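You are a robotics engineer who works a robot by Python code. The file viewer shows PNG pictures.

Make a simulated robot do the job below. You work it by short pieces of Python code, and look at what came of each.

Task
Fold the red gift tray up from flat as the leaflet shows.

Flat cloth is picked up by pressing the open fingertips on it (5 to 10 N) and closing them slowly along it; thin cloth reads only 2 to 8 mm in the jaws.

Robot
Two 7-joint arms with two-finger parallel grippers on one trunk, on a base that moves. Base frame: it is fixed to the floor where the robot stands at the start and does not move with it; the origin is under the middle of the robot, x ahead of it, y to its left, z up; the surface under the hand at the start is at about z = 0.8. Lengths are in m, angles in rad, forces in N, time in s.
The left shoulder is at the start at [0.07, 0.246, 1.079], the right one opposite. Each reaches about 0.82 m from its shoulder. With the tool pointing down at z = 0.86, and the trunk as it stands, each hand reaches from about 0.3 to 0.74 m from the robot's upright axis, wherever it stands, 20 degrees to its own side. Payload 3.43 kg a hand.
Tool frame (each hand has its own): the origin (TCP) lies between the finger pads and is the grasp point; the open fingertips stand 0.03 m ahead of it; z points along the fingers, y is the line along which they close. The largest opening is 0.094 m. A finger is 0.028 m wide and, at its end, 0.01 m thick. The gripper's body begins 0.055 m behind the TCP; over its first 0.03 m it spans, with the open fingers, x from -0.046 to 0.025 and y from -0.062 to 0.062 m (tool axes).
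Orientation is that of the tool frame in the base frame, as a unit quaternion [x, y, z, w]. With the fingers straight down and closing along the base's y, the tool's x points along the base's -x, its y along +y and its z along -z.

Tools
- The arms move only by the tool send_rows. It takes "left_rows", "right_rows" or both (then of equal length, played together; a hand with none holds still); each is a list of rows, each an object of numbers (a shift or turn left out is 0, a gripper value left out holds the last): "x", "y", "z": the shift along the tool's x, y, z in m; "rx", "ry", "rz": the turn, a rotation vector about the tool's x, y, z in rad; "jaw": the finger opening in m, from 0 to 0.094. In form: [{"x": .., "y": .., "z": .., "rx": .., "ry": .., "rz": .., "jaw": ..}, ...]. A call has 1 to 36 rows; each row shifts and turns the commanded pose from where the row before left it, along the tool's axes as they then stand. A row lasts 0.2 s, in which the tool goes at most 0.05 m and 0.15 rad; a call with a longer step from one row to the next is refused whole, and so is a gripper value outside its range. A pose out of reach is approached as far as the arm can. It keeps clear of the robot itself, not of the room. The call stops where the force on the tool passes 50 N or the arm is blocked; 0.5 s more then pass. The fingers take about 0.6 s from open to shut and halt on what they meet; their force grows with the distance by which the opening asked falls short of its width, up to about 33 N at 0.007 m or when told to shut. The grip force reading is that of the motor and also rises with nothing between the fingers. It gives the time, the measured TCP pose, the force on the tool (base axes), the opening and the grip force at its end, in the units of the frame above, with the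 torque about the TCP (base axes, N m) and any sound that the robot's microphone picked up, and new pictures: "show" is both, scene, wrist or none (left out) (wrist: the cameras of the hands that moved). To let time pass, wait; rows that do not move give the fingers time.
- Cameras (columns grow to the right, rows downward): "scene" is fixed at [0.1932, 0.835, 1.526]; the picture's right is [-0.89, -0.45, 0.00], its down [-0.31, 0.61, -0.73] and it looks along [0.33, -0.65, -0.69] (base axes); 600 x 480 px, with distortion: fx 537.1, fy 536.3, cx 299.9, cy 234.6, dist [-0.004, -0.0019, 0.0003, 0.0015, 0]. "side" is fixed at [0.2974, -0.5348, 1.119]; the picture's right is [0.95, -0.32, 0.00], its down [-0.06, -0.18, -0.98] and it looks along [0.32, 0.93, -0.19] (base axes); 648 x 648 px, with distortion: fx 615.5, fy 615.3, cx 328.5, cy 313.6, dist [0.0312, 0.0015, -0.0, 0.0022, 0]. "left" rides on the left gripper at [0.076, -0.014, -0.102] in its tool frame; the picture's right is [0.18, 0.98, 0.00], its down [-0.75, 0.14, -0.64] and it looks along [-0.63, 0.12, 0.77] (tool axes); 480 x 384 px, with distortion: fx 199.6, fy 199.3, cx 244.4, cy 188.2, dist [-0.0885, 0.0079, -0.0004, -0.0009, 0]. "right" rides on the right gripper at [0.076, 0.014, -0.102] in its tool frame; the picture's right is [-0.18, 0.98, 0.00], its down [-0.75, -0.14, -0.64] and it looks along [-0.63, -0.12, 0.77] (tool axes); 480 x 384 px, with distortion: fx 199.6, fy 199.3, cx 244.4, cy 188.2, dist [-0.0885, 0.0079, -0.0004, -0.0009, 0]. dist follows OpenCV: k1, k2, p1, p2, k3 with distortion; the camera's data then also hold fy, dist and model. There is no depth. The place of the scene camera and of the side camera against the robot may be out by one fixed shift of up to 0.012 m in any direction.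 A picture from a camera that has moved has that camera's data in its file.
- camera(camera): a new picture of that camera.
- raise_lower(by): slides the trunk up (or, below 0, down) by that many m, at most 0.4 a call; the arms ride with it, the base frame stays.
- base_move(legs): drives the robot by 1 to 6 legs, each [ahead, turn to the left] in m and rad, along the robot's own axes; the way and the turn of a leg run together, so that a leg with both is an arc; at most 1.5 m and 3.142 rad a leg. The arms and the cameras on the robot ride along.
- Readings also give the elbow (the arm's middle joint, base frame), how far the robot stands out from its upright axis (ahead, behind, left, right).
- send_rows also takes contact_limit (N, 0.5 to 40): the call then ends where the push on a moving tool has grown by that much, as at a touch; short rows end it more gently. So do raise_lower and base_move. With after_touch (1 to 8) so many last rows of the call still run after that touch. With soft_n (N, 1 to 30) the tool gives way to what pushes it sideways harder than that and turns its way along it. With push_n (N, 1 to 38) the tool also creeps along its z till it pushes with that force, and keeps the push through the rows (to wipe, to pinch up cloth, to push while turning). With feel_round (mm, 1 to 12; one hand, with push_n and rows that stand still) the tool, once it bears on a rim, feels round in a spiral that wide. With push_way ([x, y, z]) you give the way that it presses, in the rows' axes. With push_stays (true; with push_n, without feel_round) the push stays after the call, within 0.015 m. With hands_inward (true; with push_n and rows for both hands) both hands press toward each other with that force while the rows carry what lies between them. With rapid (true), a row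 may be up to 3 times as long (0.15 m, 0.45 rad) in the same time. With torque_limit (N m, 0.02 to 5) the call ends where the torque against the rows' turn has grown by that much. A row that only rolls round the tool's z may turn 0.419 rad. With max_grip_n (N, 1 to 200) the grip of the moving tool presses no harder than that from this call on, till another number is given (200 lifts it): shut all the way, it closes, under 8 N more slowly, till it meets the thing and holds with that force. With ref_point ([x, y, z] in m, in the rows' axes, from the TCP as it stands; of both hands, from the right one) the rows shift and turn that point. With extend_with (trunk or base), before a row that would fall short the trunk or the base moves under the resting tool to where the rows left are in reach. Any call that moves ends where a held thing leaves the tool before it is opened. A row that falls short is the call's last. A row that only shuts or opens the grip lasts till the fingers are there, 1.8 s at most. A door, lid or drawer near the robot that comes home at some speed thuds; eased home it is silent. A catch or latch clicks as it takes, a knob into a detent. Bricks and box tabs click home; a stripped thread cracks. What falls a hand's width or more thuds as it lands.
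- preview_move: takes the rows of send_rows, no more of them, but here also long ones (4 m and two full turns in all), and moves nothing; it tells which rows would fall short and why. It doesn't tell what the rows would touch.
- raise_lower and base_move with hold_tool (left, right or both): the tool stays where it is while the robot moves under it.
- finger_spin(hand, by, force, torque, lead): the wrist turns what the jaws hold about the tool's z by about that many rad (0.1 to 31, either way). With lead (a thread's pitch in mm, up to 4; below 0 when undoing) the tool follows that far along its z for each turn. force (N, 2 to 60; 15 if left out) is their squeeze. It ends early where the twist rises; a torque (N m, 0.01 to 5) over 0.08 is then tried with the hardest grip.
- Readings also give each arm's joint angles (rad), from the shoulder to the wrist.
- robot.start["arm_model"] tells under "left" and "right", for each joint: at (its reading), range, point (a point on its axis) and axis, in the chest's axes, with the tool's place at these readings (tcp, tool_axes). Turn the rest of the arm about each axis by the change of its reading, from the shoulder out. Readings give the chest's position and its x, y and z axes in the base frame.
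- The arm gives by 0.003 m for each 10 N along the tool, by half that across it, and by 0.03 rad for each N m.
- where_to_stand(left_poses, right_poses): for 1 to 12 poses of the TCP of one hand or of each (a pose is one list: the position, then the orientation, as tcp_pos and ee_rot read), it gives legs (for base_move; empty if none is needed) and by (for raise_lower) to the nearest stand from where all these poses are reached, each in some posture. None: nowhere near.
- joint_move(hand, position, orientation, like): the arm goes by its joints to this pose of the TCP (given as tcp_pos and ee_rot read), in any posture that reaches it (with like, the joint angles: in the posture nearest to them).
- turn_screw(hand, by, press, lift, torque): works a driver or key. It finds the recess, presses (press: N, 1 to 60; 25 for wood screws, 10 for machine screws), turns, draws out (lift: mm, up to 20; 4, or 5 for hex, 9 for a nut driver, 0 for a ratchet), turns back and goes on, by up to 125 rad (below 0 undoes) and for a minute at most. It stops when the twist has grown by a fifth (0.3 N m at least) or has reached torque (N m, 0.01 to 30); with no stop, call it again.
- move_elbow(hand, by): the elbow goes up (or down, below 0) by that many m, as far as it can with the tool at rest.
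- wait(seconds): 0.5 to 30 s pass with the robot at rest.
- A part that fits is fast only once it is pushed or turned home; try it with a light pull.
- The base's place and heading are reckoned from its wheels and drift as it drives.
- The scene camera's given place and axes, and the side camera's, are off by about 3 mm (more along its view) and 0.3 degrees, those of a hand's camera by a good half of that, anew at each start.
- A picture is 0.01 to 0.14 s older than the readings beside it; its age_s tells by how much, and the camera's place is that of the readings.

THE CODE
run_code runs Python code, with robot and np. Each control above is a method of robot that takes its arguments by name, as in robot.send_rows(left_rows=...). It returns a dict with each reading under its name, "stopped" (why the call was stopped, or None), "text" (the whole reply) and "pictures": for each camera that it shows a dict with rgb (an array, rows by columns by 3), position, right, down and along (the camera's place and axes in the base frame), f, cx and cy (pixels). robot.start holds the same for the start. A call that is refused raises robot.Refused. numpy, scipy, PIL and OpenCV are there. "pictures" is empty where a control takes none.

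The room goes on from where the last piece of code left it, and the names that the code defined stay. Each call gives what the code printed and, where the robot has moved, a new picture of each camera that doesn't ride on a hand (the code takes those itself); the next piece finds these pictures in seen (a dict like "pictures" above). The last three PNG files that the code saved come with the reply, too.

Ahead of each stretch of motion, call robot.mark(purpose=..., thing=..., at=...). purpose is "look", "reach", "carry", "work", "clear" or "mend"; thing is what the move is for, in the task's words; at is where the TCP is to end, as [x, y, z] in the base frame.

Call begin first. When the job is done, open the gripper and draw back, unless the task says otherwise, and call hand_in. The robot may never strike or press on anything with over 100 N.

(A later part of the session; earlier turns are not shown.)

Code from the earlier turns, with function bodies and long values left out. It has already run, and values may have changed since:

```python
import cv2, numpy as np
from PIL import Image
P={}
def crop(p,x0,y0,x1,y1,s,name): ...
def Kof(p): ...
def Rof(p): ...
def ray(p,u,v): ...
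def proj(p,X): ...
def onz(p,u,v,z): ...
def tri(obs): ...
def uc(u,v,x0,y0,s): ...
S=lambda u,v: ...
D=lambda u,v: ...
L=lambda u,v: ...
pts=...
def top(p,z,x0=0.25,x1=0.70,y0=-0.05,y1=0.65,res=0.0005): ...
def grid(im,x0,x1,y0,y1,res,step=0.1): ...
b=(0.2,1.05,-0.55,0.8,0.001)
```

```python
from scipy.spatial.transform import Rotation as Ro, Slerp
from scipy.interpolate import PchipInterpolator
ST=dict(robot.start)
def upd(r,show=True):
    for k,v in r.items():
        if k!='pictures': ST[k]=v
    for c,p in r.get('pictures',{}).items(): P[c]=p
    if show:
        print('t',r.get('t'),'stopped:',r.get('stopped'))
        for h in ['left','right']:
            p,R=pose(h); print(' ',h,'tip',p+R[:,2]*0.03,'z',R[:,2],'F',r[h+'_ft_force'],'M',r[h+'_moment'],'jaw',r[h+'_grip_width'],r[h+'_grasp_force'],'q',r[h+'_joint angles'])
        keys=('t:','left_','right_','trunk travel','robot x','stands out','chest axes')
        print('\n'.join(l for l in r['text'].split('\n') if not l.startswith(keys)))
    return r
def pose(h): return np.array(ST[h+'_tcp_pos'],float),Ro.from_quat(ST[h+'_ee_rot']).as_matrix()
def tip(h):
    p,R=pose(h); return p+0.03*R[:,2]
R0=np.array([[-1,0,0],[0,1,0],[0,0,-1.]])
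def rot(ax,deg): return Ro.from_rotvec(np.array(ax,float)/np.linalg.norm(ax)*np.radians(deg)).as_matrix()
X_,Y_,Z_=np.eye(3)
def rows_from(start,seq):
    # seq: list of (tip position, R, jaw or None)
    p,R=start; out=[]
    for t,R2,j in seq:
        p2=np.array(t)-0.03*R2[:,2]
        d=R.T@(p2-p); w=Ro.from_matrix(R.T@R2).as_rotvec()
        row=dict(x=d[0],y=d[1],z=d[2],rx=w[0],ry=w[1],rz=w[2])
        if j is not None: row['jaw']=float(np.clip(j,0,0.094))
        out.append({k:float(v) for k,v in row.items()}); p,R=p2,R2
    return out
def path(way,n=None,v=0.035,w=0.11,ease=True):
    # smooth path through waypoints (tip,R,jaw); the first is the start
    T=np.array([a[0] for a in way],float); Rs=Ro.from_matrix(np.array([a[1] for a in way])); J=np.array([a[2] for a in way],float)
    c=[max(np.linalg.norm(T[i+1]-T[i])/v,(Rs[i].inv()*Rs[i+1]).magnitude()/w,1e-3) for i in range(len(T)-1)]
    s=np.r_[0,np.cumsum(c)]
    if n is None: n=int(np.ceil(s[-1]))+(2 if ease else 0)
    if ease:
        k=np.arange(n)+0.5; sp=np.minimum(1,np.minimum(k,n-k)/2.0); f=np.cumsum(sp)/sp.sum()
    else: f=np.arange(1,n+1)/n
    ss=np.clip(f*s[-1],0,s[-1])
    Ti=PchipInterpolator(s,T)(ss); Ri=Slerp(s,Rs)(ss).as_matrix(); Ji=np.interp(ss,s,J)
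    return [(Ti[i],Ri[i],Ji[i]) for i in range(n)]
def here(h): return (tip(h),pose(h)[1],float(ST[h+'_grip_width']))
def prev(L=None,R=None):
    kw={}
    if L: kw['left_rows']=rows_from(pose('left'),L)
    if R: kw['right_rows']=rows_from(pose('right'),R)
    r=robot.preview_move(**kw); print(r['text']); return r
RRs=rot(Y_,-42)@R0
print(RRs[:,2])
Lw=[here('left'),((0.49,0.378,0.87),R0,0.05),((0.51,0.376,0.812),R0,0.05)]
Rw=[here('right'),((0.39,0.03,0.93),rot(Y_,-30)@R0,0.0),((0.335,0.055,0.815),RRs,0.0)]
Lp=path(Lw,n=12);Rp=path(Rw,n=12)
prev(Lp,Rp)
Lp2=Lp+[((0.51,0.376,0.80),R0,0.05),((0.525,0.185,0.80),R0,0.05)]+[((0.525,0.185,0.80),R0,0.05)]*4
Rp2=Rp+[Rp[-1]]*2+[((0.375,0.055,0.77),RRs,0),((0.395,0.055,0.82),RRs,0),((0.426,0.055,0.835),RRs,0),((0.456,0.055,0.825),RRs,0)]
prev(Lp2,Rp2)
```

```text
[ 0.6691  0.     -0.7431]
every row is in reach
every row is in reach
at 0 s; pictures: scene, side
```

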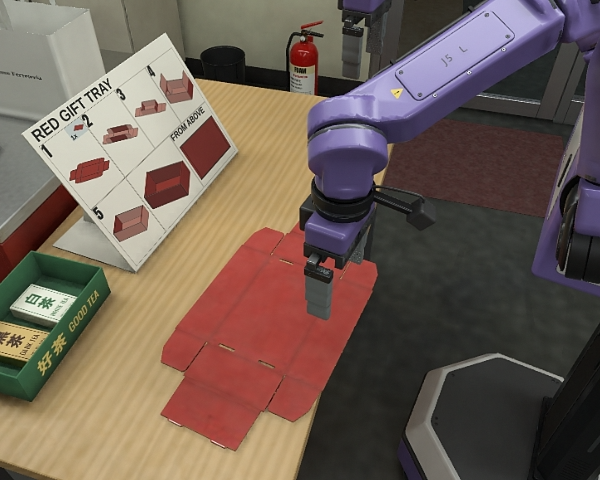

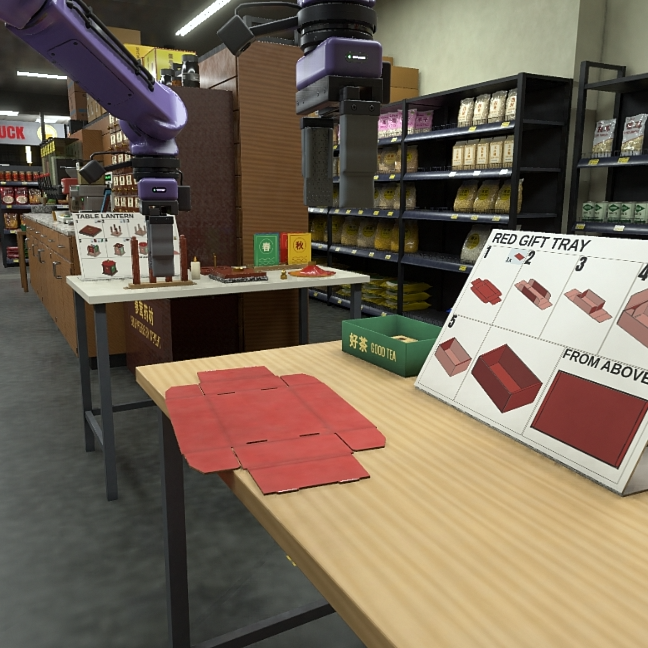

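```python
def send(L=None,R=None,start=None,**kw):
    if L: kw['left_rows']=rows_from((start or {}).get('left',pose('left')),L)
    if R: kw['right_rows']=rows_from((start or {}).get('right',pose('right')),R)
    return upd(robot.send_rows(**kw))
def mark(p,thing,t,R=R0): robot.mark(purpose=p,thing=thing,at=[float(a) for a in np.array(t)-0.03*R[:,2]])
mark('reach','red gift tray (base panel, to hold it down)',(0.51,0.376,0.802))
Lp=path([here('left'),((0.49,0.379,0.875),R0,0.05),((0.51,0.376,0.814),R0,0.05)],n=10)
r=send(L=Lp,show='wrist')
Ph=P['left']
r=upd(robot.send_rows(left_rows=[{'z':0.003}]*8,contact_limit=3,show='wrist'))
Image.fromarray(cv2.resize(P['left']['rgb'],None,fx=2.5,fy=2.5,interpolation=cv2.INTER_CUBIC)).save('a.png')
```

```text
t 2.6 stopped: None
  left tip [0.5087 0.377  0.8144] z [-0.002  0.002 -1.   ] F [0.0, 0.7, -0.3] M [0.01, 0.01, 0.0] jaw 0.0499 0.0 q [2.293, -0.131, -0.476, 1.688, 0.869, -0.93, -0.461]
  right tip [0.4891 0.0021 1.1111] z [ 0.     0.002 -1.   ] F [0.1, 0.4, 0.2] M [-0.04, -0.01, -0.03] jaw 0.0938 0.0 q [2.335, 0.14, 1.237, 1.201, 1.639, 2.075, -2.869]
left joints allow a turn about the tool's z of: [3.84, -3.142]
chest position: [-0.0003, -0.0001, 1.0784]
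t 4.3 stopped: stopped in row 6 (left hand): the force on the tool changed by as much as was asked; the commanded pose now lies on the row's line, as far along as the tool got
  left tip [0.5089 0.3772 0.8043] z [-0.002  0.    -1.   ] F [0.2, -0.7, 0.5] M [-0.01, -0.03, 0.01] jaw 0.0499 0.0 q [2.264, -0.131, -0.478, 1.679, 0.89, -0.913, -0.482]
  right tip [0.4891 0.0019 1.111 ] z [ 0.     0.002 -1.   ] F [0.0, -0.5, 0.6] M [0.0, 0.01, 0.01] jaw 0.0938 0.0 q [2.335, 0.14, 1.237, 1.201, 1.639, 2.075, -2.869]
left joints allow a turn about the tool's z of: [3.84, -3.491]
chest position: [-0.0004, -0.0002, 1.0786]
stopped in row 6 (left hand): the force on the tool changed by as much as was asked; the commanded pose now lies on the row's line, as far along as the tool got
at 4 s; pictures: scene, side, a.png
```

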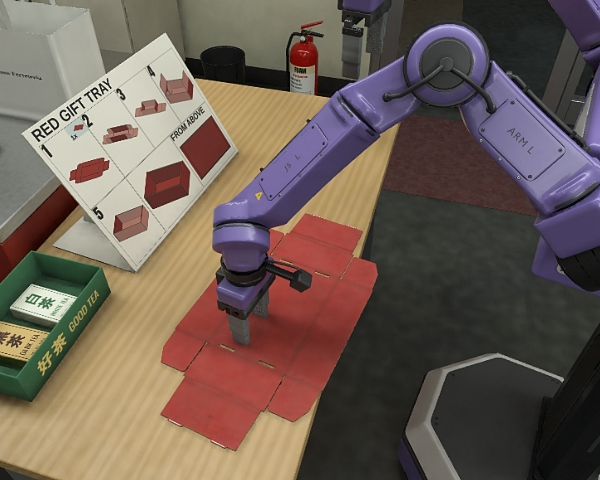

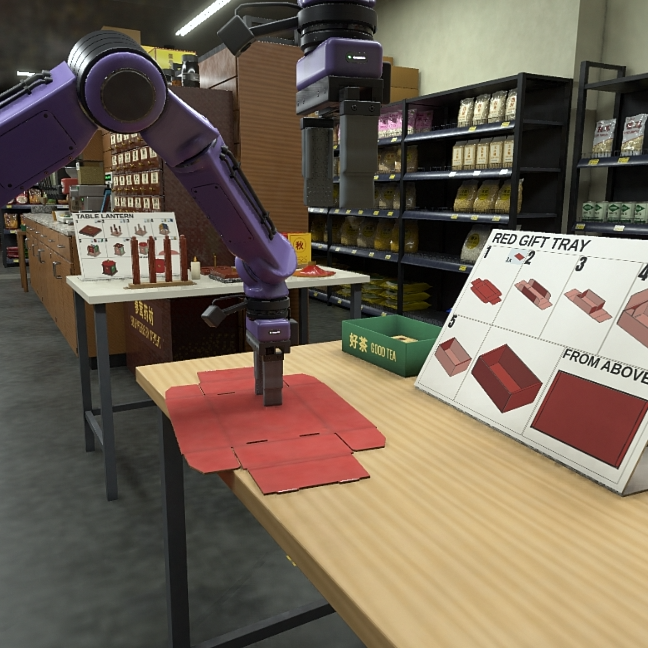

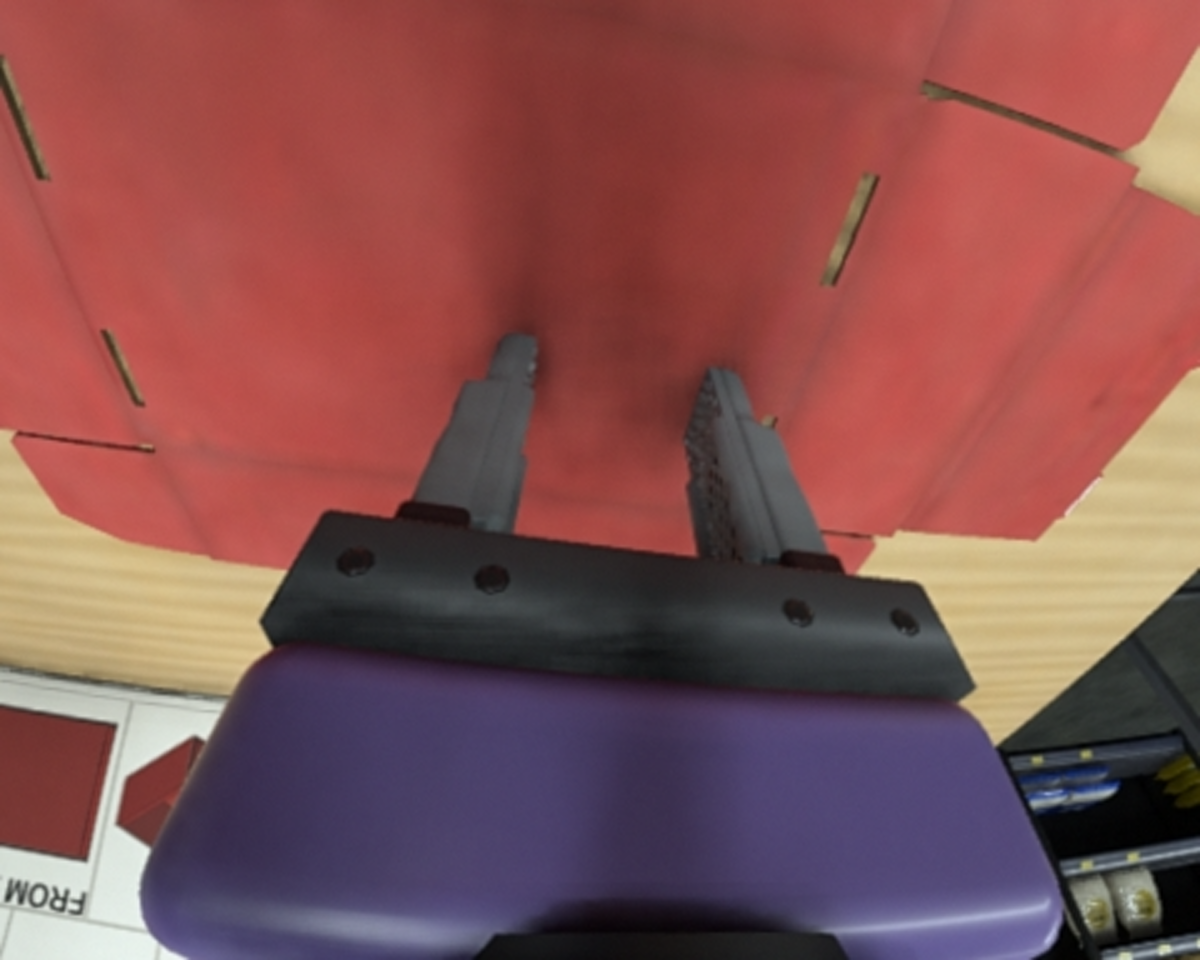

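```python
P0=dict(P)
b=(0.38,0.66,0.12,0.62,0.0004)
Image.fromarray(grid(top(P['left'],0.8035,*b),*b,step=0.05)).save('a.png')
b=(0.39,0.50,0.39,0.54,0.000125)
Image.fromarray(grid(top(P['left'],0.8035,*b),*b,step=0.02)).save('b.png')
```

```text
at 4 s; pictures: a.png, b.png
```

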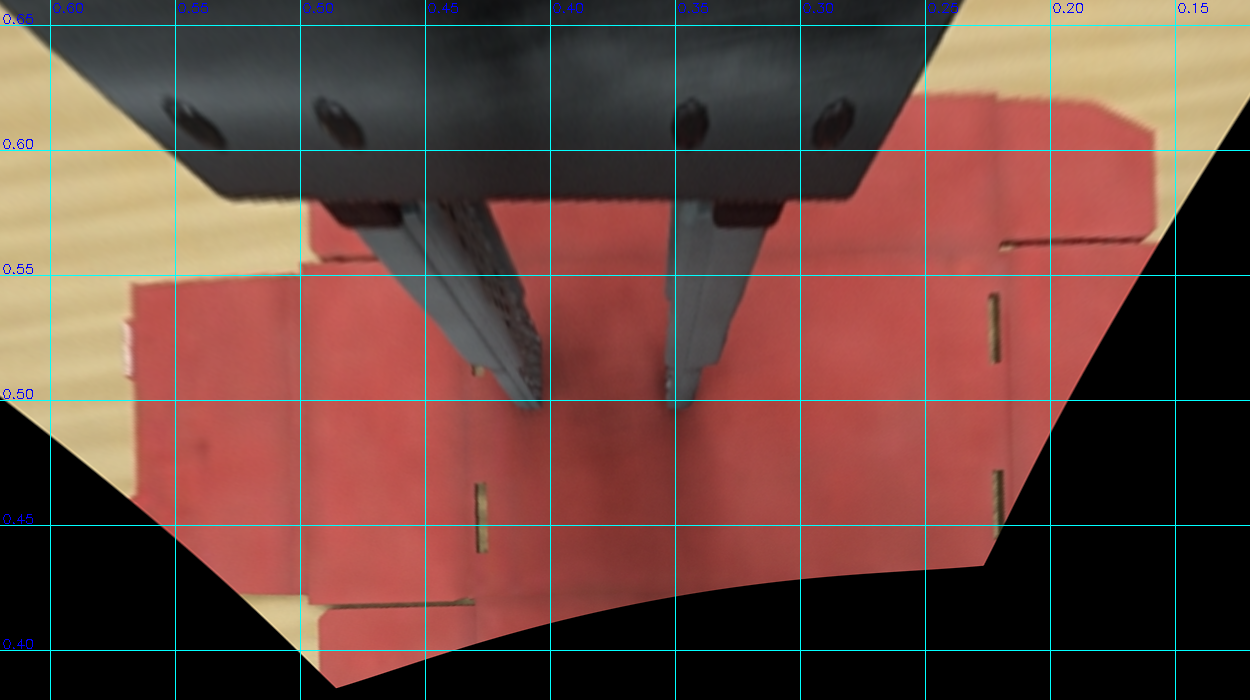

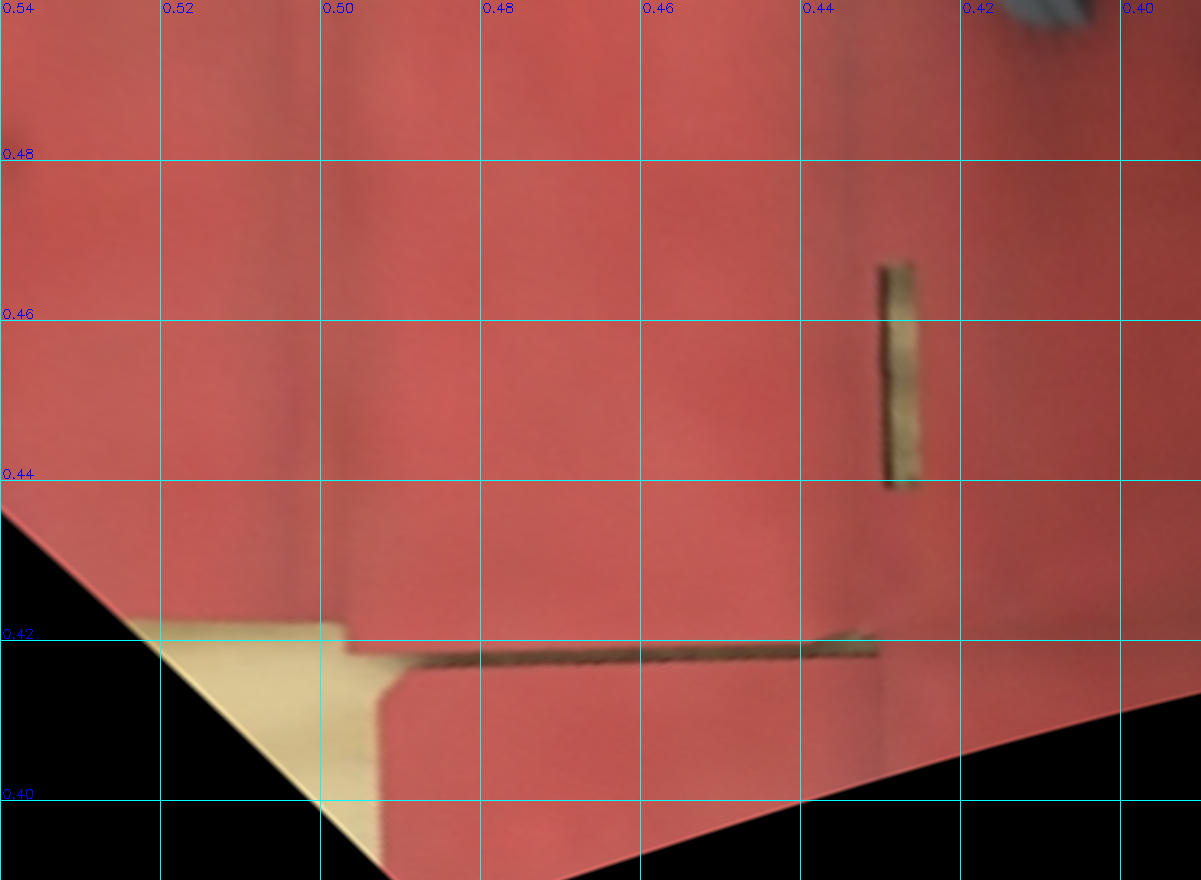

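```python
mark('work','red gift tray (press the base panel down)',(0.509,0.377,0.80))
r=upd(robot.send_rows(left_rows=[{}]*4,push_n=7,push_stays=True,show='wrist'))
b=(0.38,0.66,0.12,0.62,0.0004)
Image.fromarray(grid(top(P['left'],tip('left')[2],*b),*b,step=0.05)).save('a.png')
```

```text
t 5.2 stopped: None
  left tip [0.5091 0.3772 0.8041] z [ 0.  0. -1.] F [-1.1, -0.7, 6.7] M [-0.13, 0.02, 0.0] jaw 0.0499 0.0 q [2.262, -0.127, -0.478, 1.676, 0.888, -0.911, -0.483]
  right tip [0.4871 0.0025 1.1109] z [ 0.     0.002 -1.   ] F [-0.6, 0.0, -0.4] M [-0.03, -0.01, 0.01] jaw 0.0938 0.2 q [2.335, 0.14, 1.237, 1.203, 1.637, 2.073, -2.868]
left joints allow a turn about the tool's z of: [3.84, -3.491]
chest position: [-0.001, 0.0003, 1.0794]
at 5 s; pictures: scene, side, a.png
```

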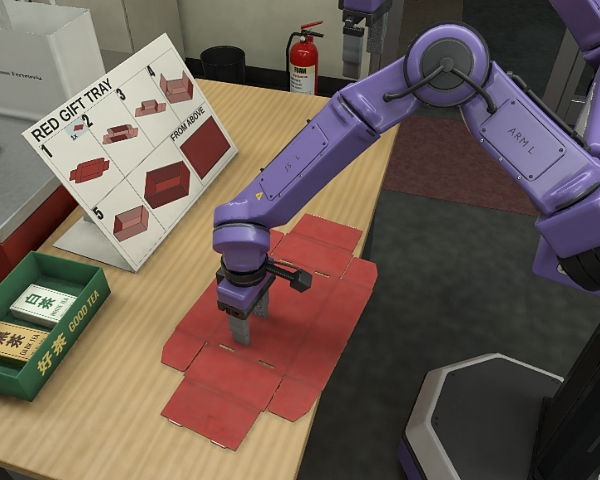

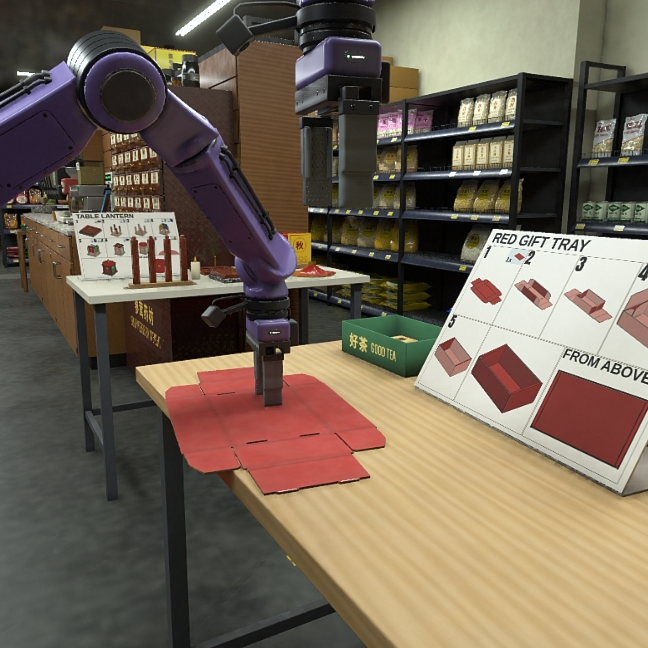

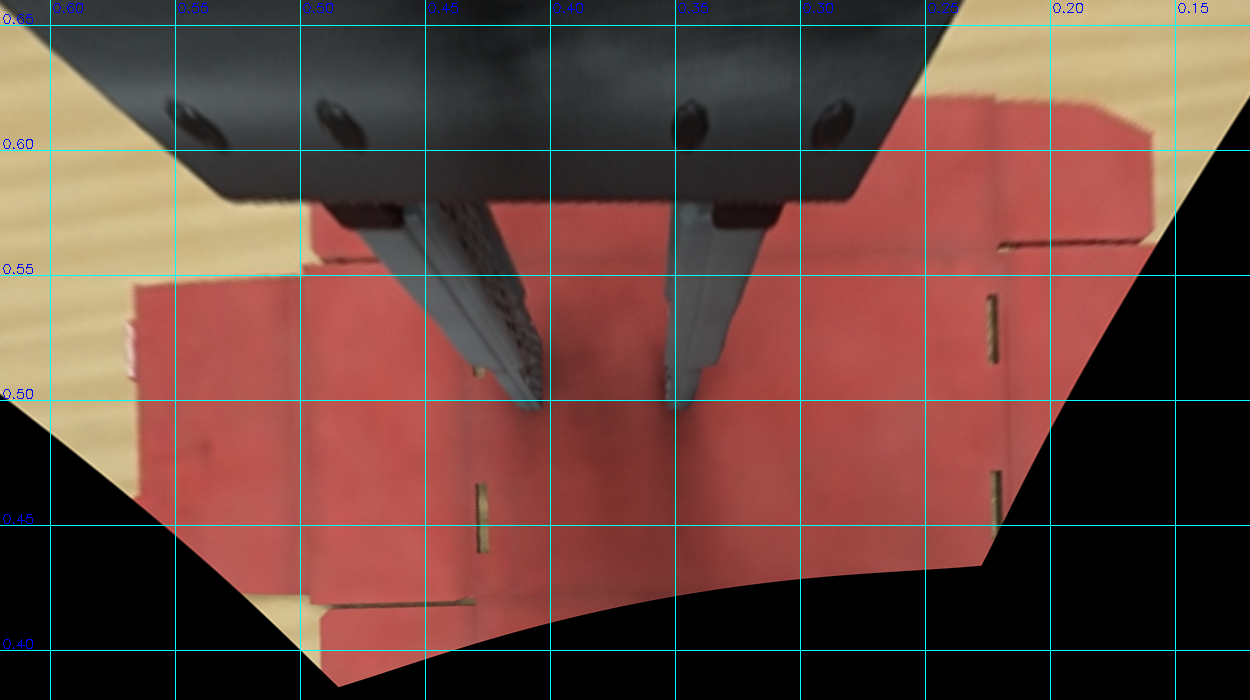

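```python
t0=tip('left'); Rl=pose('left')[1]
tg=t0+np.array([0.014,-0.19,0])
mark('carry','red gift tray (slide the flat blank into reach of both hands)',tg)
Lp=path([(t0,Rl,0.05),(tg,Rl,0.05)],n=12)
Lp=[(a,b,None) for a,b,c in Lp]
r=send(L=Lp+[Lp[-1]]*2,push_n=6,push_stays=True,show='wrist')
for c in ['right','scene','side']: P[c]=robot.camera(camera=c)['pictures'][c]
P1=dict(P)
b=(0.33,0.68,-0.16,0.42,0.0005)
for c,n in zip(['left','right','scene'],'abc'):
    Image.fromarray(grid(top(P[c],0.801,*b),*b,step=0.05)).save(n+'.png')
```

```text
t 7.9 stopped: stopped in row 11 (left hand): the arm was blocked (arm near the robot's body); the commanded pose is now the measured one
  left tip [0.5194 0.2242 0.8028] z [ 0.    -0.002 -1.   ] F [-0.1, 0.7, -0.1] M [-0.01, -0.02, -0.01] jaw 0.0501 0.2 q [2.356, -0.335, -0.195, 1.716, 0.801, -0.864, -0.12]
  right tip [0.4894 0.0027 1.1117] z [ 0.     0.002 -1.   ] F [-0.2, -0.6, 0.1] M [0.0, 0.03, 0.02] jaw 0.0938 0.0 q [2.335, 0.14, 1.237, 1.201, 1.639, 2.075, -2.869]
left joints allow a turn about the tool's z of: [4.189, 0.0]
chest position: [-0.0006, 0.0005, 1.079]
stops so far: 1
stopped in row 11 (left hand): the arm was blocked (arm near the robot's body); the commanded pose is now the measured one
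at 8 s; pictures: scene, side, a.png, b.png, c.png
```

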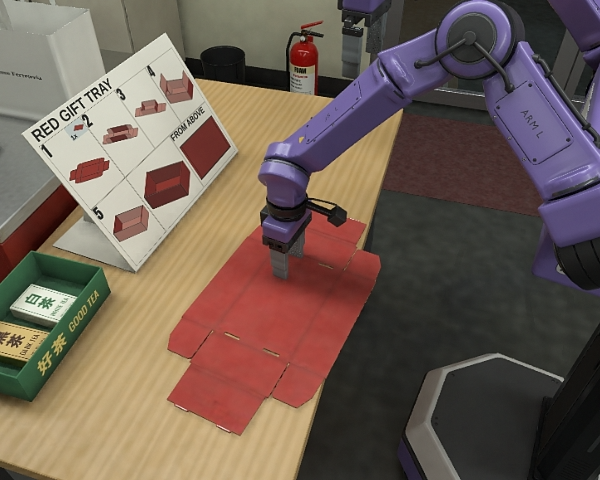

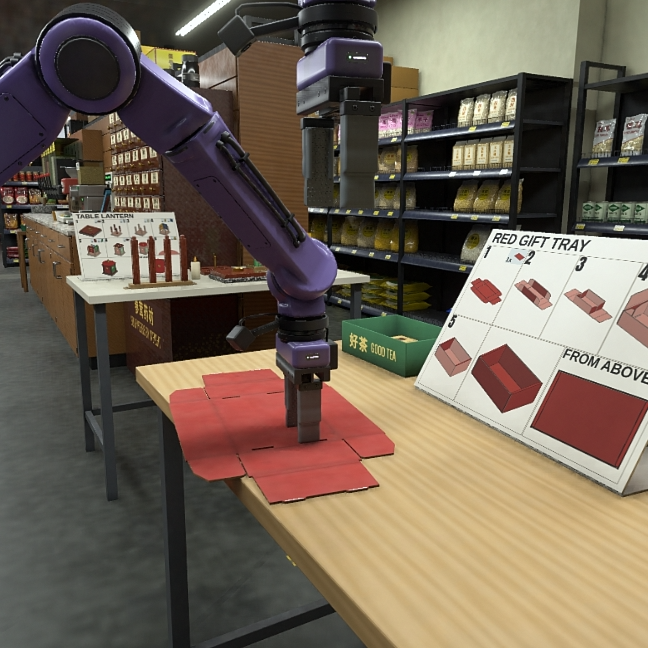

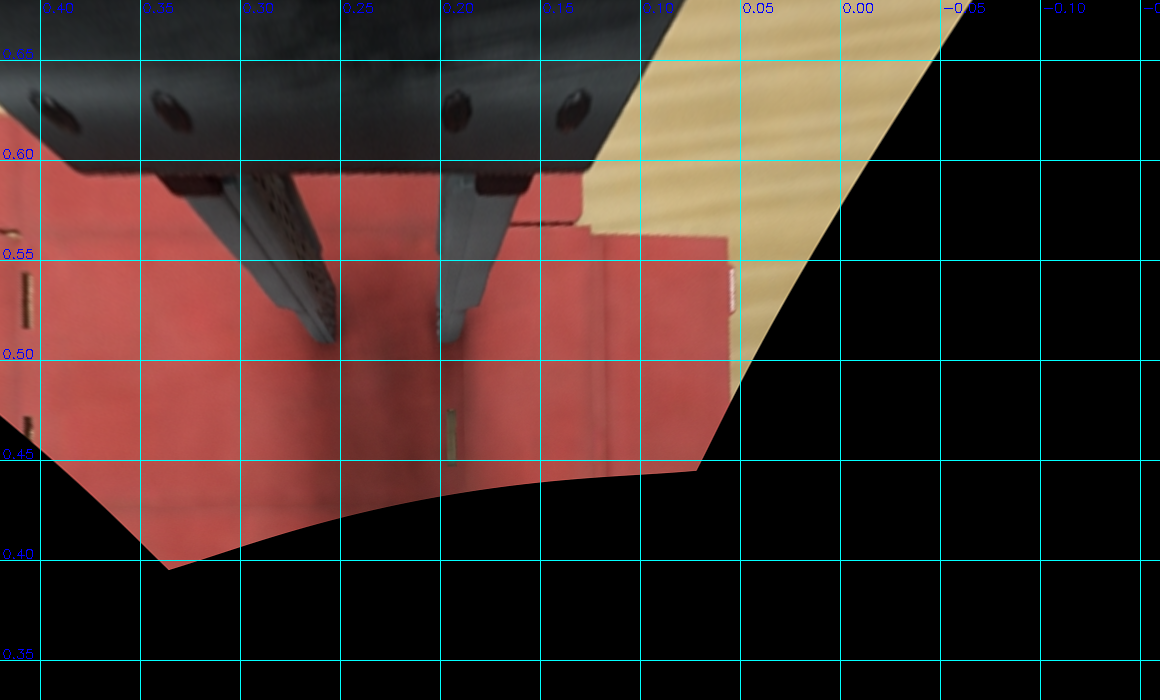

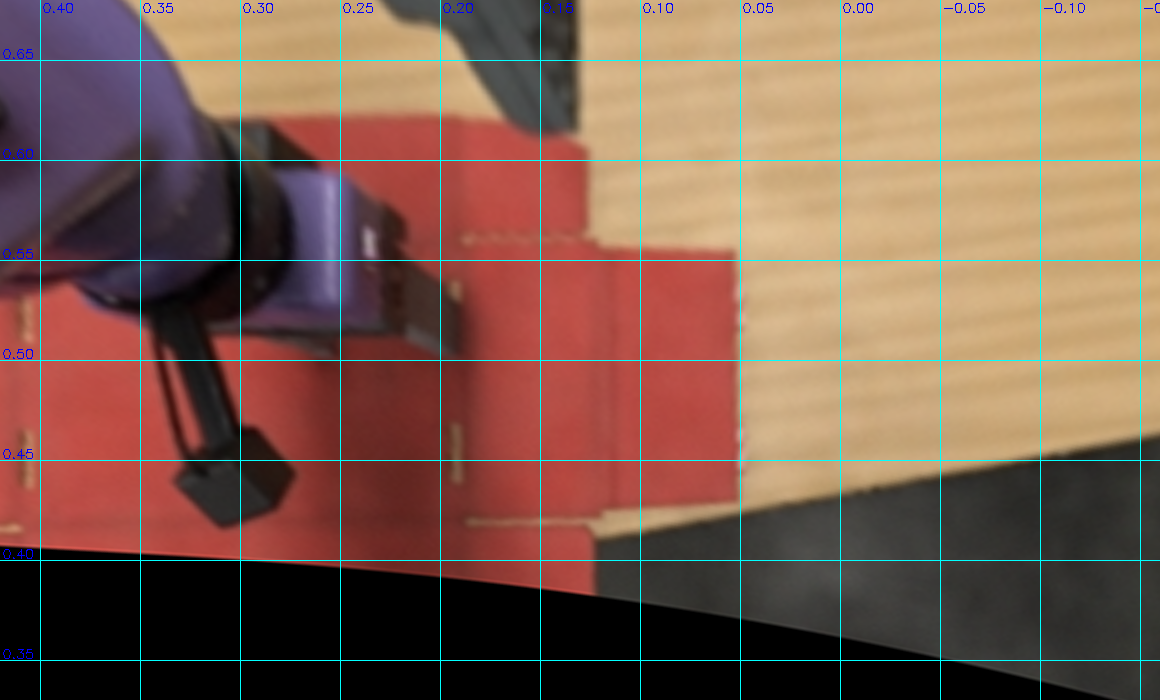

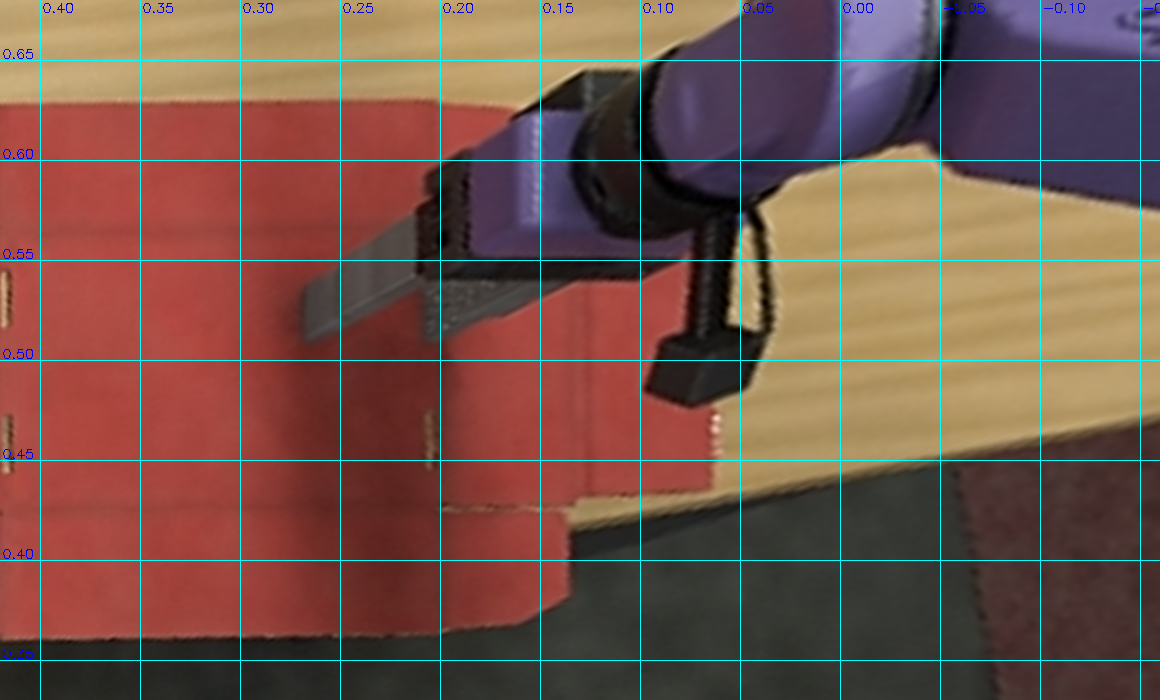

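```python
from scipy.optimize import least_squares
AM=robot.start['arm_model']
def fk(h,q,chest=None):
    m=AM[h]; R=np.eye(3); t=np.zeros(3); pts=[]
    for i in range(7):
        p=np.array(m['point'][i]); pts.append(R@p+t)
        Ri=Ro.from_rotvec(np.array(m['axis'][i])*(q[i]-m['at'][i])).as_matrix()
        t=t+R@(p-Ri@p); R=R@Ri
    c=np.array(ST['chest position']) if chest is None else np.array(chest)
    return R@np.array(m['tcp'])+t+c, R@np.array(m['tool_axes']).T, np.array(pts)+c
print(fk('left',ST['left_joint angles'])[0],pose('left')[0])
def ik(h,t,R,q0,reg=0.01,qn=None,chest=None):
    rg=np.array(AM[h]['range']); p=np.array(t)-0.03*R[:,2]; qn=np.array(q0 if qn is None else qn)
    def f(q):
        a,B,_=fk(h,q,chest); return np.r_[(a-p)*5,Ro.from_matrix(B@R.T).as_rotvec(),reg*(q-qn)]
    s=least_squares(f,np.clip(q0,rg[:,0]+0.031,rg[:,1]-0.031),bounds=(rg[:,0]+0.03,rg[:,1]-0.03),max_nfev=60)
    return s.x,np.linalg.norm(s.fun[:6])
def Rzx(z,x):
    z=np.array(z,float);z/=np.linalg.norm(z);x=np.array(x,float);x-=z*(x@z);x/=np.linalg.norm(x);return np.c_[x,np.cross(z,x),z]
rng=np.random.default_rng(0)
for name,xx in [('cam right',-Y_),('cam left',Y_)]:
  for yaw in [0,30]:
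    Rp_=rot(Z_,yaw)@Rzx(X_,xx)
    print(name,yaw)
    sols=[]
    for k in range(14):
        rg=np.array(AM['right']['range']); q0=rng.uniform(rg[:,0],rg[:,1]) if k else np.array(ST['right_joint angles'])
        q,e=ik('right',(0.385,0.21,0.802),Rp_,q0,reg=0.002)
        if e<0.005: print('  ',k,np.round(q,2),'elbow',np.round(fk('right',q)[2][3],2))
    seq=path([here('right'),((0.37,0.1,0.92),rot(Y_,45)@Rp_,0.04),((0.34,0.2,0.802),Rp_,0.04),((0.385,0.21,0.802),Rp_,0.04)])
    print(len(seq)); prev(R=seq)
```

```text
[0.5192 0.2243 0.8331] [0.5194 0.2243 0.8328]
cam right 0
   4 [ 0.52 -0.34  1.41  1.25 -1.72  2.11  2.48] elbow [ 0.19 -0.12  0.85]
   13 [ 0.28 -0.33  1.62  1.25 -1.89  1.85  2.54] elbow [ 0.14 -0.12  0.83]
27
right hand would fall short: row 9, 10, 11, 12, 13, 14, 15, 16, 17, 18, 19, 20, 21, 22, 23, 24, 25 (row 9: the arm would meet the other arm; short by 0.017 m and 0.105 rad; no clear posture reaches the last pose from here; it does with the tool turned by [0.0, 0.0, 0.262] rad about the base axes; with extend_with the robot looks for a place from which the rows are in reach)
cam right 30
   1 [ 0.85 -0.01  1.22  1.69  2.83 -1.65  0.67] elbow [ 0.28 -0.22  0.88]
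   4 [ 0.85 -0.01  1.22  1.69  2.83 -1.65  0.67] elbow [ 0.28 -0.22  0.88]
   5 [-0.33 -0.18  2.18  1.69  1.46 -0.44 -0.06] elbow [-0.01 -0.17  0.81]
   9 [-0.57 -0.37  2.34  1.69 -2.67  0.19 -2.78] elbow [-0.05 -0.12  0.85]
   10 [-0.53 -0.34  2.32  1.69 -2.45  0.22 -2.97] elbow [-0.05 -0.13  0.84]
   11 [-0.1  -0.05  2.    1.69 -1.69  0.71  2.75] elbow [ 0.05 -0.2   0.79]
   12 [ 0.79  0.01  1.27  1.69  2.76 -1.59  0.61] elbow [ 0.27 -0.22  0.87]
   13 [ 0.78  0.01  1.27  1.69 -1.33  1.59  2.8 ] elbow [ 0.27 -0.22  0.87]
29
right hand would fall short: row 23, 24, 25, 26, 27 (row 23: the arm would meet the robot's body; short by 0.019 m and 0.07 rad; another posture of the arm reaches the last pose; with extend_with the robot looks for a place from which the rows are in reach)
cam left 0
   0 [ 0.66 -0.37  1.29  1.25 -1.62  2.26 -0.68] elbow [ 0.22 -0.11  0.87]
   1 [ 0.44 -0.33  1.48  1.25 -1.78  2.03 -0.65] elbow [ 0.18 -0.12  0.84]
   2 [ 0.66 -0.37  1.29  1.25 -1.62  2.26 -0.68] elbow [ 0.22 -0.11  0.87]
   4 [ 0.01 -0.37  1.85  1.25 -2.11  1.56 -0.49] elbow [ 0.08 -0.11  0.82]
   7 [ 0.5  -0.34  1.43  1.25  2.83 -2.09 -2.37] elbow [ 0.19 -0.12  0.85]
   8 [ 0.01 -0.37  1.85  1.25 -2.11  1.55 -0.49] elbow [ 0.08 -0.11  0.82]
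   10 [ 0.22 -0.33  1.67  1.25  2.31 -1.79 -2.61] elbow [ 0.13 -0.12  0.82]
   13 [ 0.66 -0.37  1.29  1.25 -1.62  2.26 -0.68] elbow [ 0.22 -0.11  0.87]
27
right hand would fall short: row 20, 21, 22, 23, 24, 25 (row 20: the arm would meet the robot's body; short by 0.023 m and 0.087 rad; no clear posture reaches the last pose from here; it does with the tool turned by [0.0, 0.0, 0.262] rad about the base axes; with extend_with the robot looks for a place from which the rows are in reach)
cam left 30
   0 [ 1.28 -0.26  0.89  1.69 -1.02  1.99 -0.11] elbow [ 0.33 -0.15  0.98]
   2 [ 0.25  0.05  1.72  1.69  2.19 -1.08 -2.97] elbow [ 0.14 -0.23  0.8 ]
   3 [ 1.42 -0.37  0.8   1.69 -2.66 -2.05 -1.77] elbow [ 0.33 -0.12  1.02]
   6 [ 0.85 -0.01  1.22  1.69  2.83 -1.65 -2.47] elbow [ 0.28 -0.22  0.88]
   8 [ 1.42 -0.37  0.8   1.69 -2.66 -2.05 -1.77] elbow [ 0.33 -0.12  1.02]
   12 [ 1.33 -0.3   0.86  1.69 -0.98  2.01 -0.08] elbow [ 0.33 -0.14  1.  ]
   13 [ 0.85 -0.01  1.22  1.69  2.83 -1.65 -2.47] elbow [ 0.28 -0.22  0.88]
25
right hand would fall short: row 19, 20, 21, 22, 23 (row 19: the arm would meet the robot's body; short by 0.009 m and 0.035 rad; another posture of the arm reaches the last pose; with extend_with the robot looks for a place from which the rows are in reach)
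at 8 s; pictures: scene, side
```

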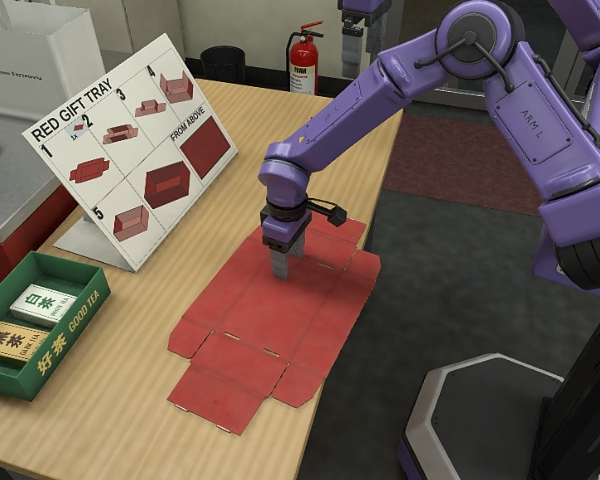

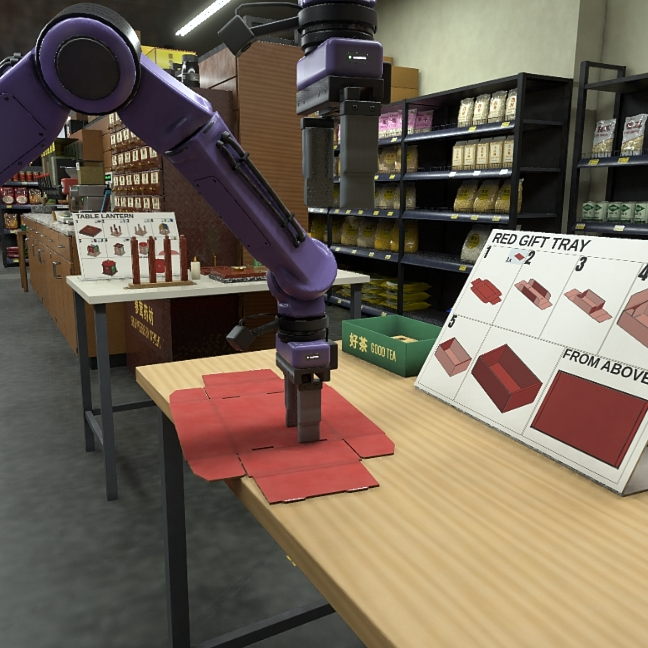

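```python
ZT=0.803   # card top
WH=0.064; HW=0.069; HL=0.110
class Box: pass
B=Box(); B.c=np.array([0.492,0.300,ZT]); B.yaw=1.0
def W(u,v,z=0.): return B.c+rot(Z_,B.yaw)@np.array([u,v,z])
def fingerpts(R,jaw=0.):
    # corners of the fingertip end, from the tip centre, base axes
    return np.array([R@np.array([sx*0.0135,sy*(jaw/2+0.01),0]) for sx in(-1,1) for sy in(-1,1)])
def scoop_long(v,pitch,yaw,phis,s=0.02):
    # closed fingers under the near long wall; returns tips for wall angles phis
    Rb=rot(Z_,yaw)@rot(Y_,-pitch)@R0   # in box axes
    a=Rb[:,2]; C=fingerpts(Rb); out=[]
    for ph in phis:
        f=np.radians(ph); d=np.array([-np.cos(f),0,np.sin(f)]); n=np.array([np.sin(f),0,np.cos(f)])
        if a@n<0:   # wall's edge lies on the finger's flank
            m=np.array([-a[2],0,a[0]]); c=C[np.argmax(C@m)]; p=d*WH+a*s
        else:
            c=C[np.argmax(C@n)]; p=d*(WH-s*np.hypot(a[0],a[2]))
        p=p-c-n*0.0015; out.append(W(-HW+p[0],v,p[2]-0.001))
    return out,rot(Z_,B.yaw)@Rb
for yaw,pitch in [(20,42),(30,42),(30,35)]:
    T,Rs=scoop_long(0.215-0.30,pitch,yaw,[-8,0,15,30,45,60,75,90,105,115])
    print(np.array(T))
    pre=T[0]+np.array([-0.035,-0.012,0.012])
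    Lw=[here('left'),(tip('left')+[0,0.03,0.022],R0,0.05),(W(0.022,0.04,0.02),R0,0.05),(W(0.022,0.055,0.006),R0,0.05)]
    Rw=[here('right'),((0.37,0.10,0.93),rot(Z_,yaw*.6)@rot(Y_,-pitch*.7)@R0,0.0),(pre,Rs,0.0)]
    Lp=path(Lw,n=15);Rp=path(Rw,n=15)
    prev(Lp+[Lp[-1]]*len(T),Rp+[(t,Rs,0) for t in T])
```

```text
[[0.3611 0.2127 0.7677]
 [0.3602 0.2127 0.7766]
 [0.362  0.2127 0.7932]
 [0.3681 0.2128 0.8088]
 [0.3779 0.213  0.8223]
 [0.3881 0.2132 0.8308]
 [0.3987 0.2134 0.8356]
 [0.4101 0.2136 0.8375]
 [0.4217 0.2138 0.8364]
 [0.4291 0.2139 0.834 ]]
every row is in reach
[[0.3592 0.2127 0.7677]
 [0.3584 0.2127 0.7766]
 [0.3602 0.2127 0.7932]
 [0.3662 0.2128 0.8088]
 [0.3761 0.213  0.8223]
 [0.3869 0.2132 0.8313]
 [0.3977 0.2133 0.8362]
 [0.4093 0.2135 0.8381]
 [0.421  0.2137 0.837 ]
 [0.4285 0.2139 0.8345]]
every row is in reach
[[0.3567 0.2126 0.7675]
 [0.3559 0.2126 0.7764]
 [0.3577 0.2126 0.793 ]
 [0.3637 0.2127 0.8086]
 [0.3735 0.2129 0.8221]
 [0.3862 0.2131 0.8323]
 [0.3969 0.2133 0.8372]
 [0.4084 0.2135 0.8391]
 [0.4201 0.2137 0.838 ]
 [0.4275 0.2139 0.8355]]
every row is in reach
at 8 s; pictures: scene, side
```

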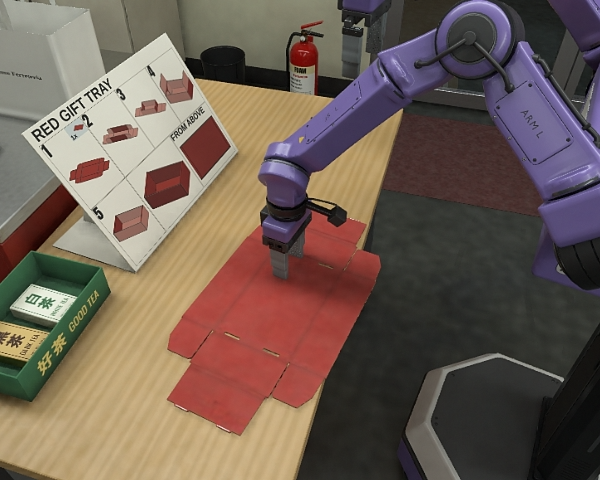

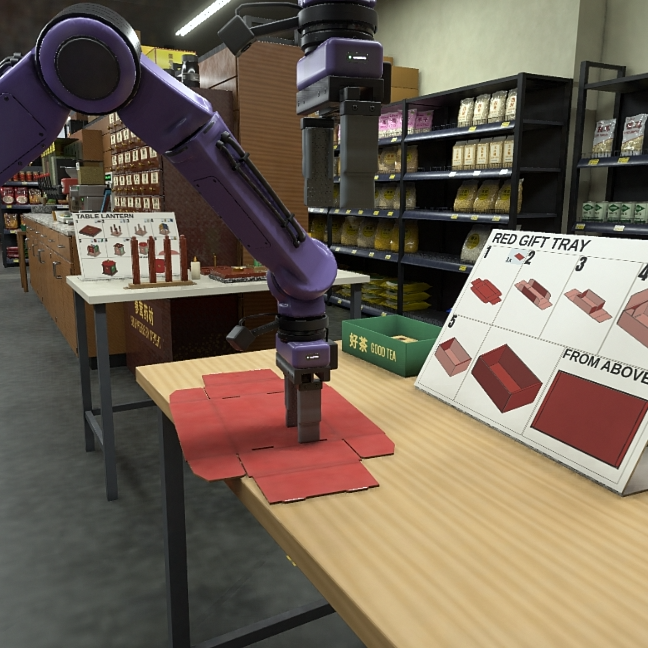

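```python
yaw,pitch=20,42
T,Rs=scoop_long(0.215-0.30,pitch,yaw,[-8,0,15,30,45,60,75,90,105,115])
pre=T[0]+np.array([-0.028,-0.008,0.008])
Lw=[here('left'),(tip('left')+[0,0.02,0.02],R0,0.05),(W(0.022,0.04,0.02),R0,0.05),(W(0.022,0.055,0.005),R0,0.05)]
Rw=[here('right'),((0.36,0.10,0.93),rot(Z_,yaw*.6)@rot(Y_,-pitch*.7)@R0,0.0),(pre,Rs,0.0)]
Lp=path(Lw,n=15);Rp=path(Rw,n=15)
print(np.array([a[0] for a in Rp]))
mark('reach','red gift tray (near long wall; other hand to the base panel)',pre,Rs)
r=send(L=Lp,R=Rp,show='wrist')
if not r['stopped']:
    mark('work','red gift tray (hold the base panel down)',W(0.022,0.055,0))
    r=upd(robot.send_rows(left_rows=[{}]*5,push_n=12,push_stays=True,show='wrist'))
def snap(cs=('scene','side','left','right')):
    for c in cs: P[c]=robot.camera(camera=c)['pictures'][c]
snap()
def big(cs,name,s=2):
    Image.fromarray(np.hstack([cv2.resize(P[c]['rgb'],None,fx=s,fy=s,interpolation=cv2.INTER_CUBIC) for c in cs])).save(name)
big(['left','right'],'a.png')
```

```text
[[0.4832 0.0053 1.1058]
 [0.4651 0.0135 1.0881]
 [0.4423 0.0252 1.064 ]
 [0.4213 0.0378 1.0396]
 [0.4025 0.0511 1.0148]
 [0.3862 0.0651 0.9897]
 [0.3728 0.0798 0.9643]
 [0.3626 0.0949 0.9385]
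 [0.3551 0.1107 0.9124]
 [0.3483 0.1277 0.8859]
 [0.3422 0.1457 0.8589]
 [0.3374 0.1646 0.8315]
 [0.3342 0.1843 0.8038]
 [0.3331 0.1995 0.7828]
 [0.3331 0.2047 0.7757]]
t 12.5 stopped: None
  left tip [0.5144 0.3556 0.8079] z [ 0.  0. -1.] F [0.0, 0.0, -0.6] M [0.01, 0.0, -0.01] jaw 0.0501 0.0 q [2.347, -0.002, -0.307, 1.686, 0.553, -0.831, -0.258]
  right tip [0.3323 0.2047 0.7746] z [ 0.6254  0.2399 -0.7425] F [0.5, -0.4, 0.0] M [0.0, 0.0, -0.01] jaw 0.0001 26.1 q [1.251, -0.229, 1.304, 1.782, -0.12, 1.918, -2.016]
left joints allow a turn about the tool's z of: [3.84, -3.316]
right joints allow a turn about the tool's z of: [2.269, -1.396]
chest position: [-0.0002, 0.001, 1.0804]
stops so far: 1
t 13.7 stopped: None
  left tip [0.5139 0.357  0.8024] z [ 0.002  0.    -1.   ] F [-1.4, 0.7, 12.6] M [-0.05, 0.06, -0.04] jaw 0.0501 0.0 q [2.33, 0.005, -0.304, 1.677, 0.55, -0.819, -0.262]
  right tip [0.3307 0.203  0.7751] z [ 0.6257  0.2393 -0.7424] F [-1.0, -0.4, 0.7] M [-0.03, -0.01, 0.01] jaw 0.0001 25.8 q [1.251, -0.227, 1.304, 1.782, -0.12, 1.915, -2.014]
left joints allow a turn about the tool's z of: [3.84, -3.491]
chest position: [-0.0025, -0.0013, 1.0808]
stops so far: 1
at 14 s; pictures: scene, side, a.png
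```

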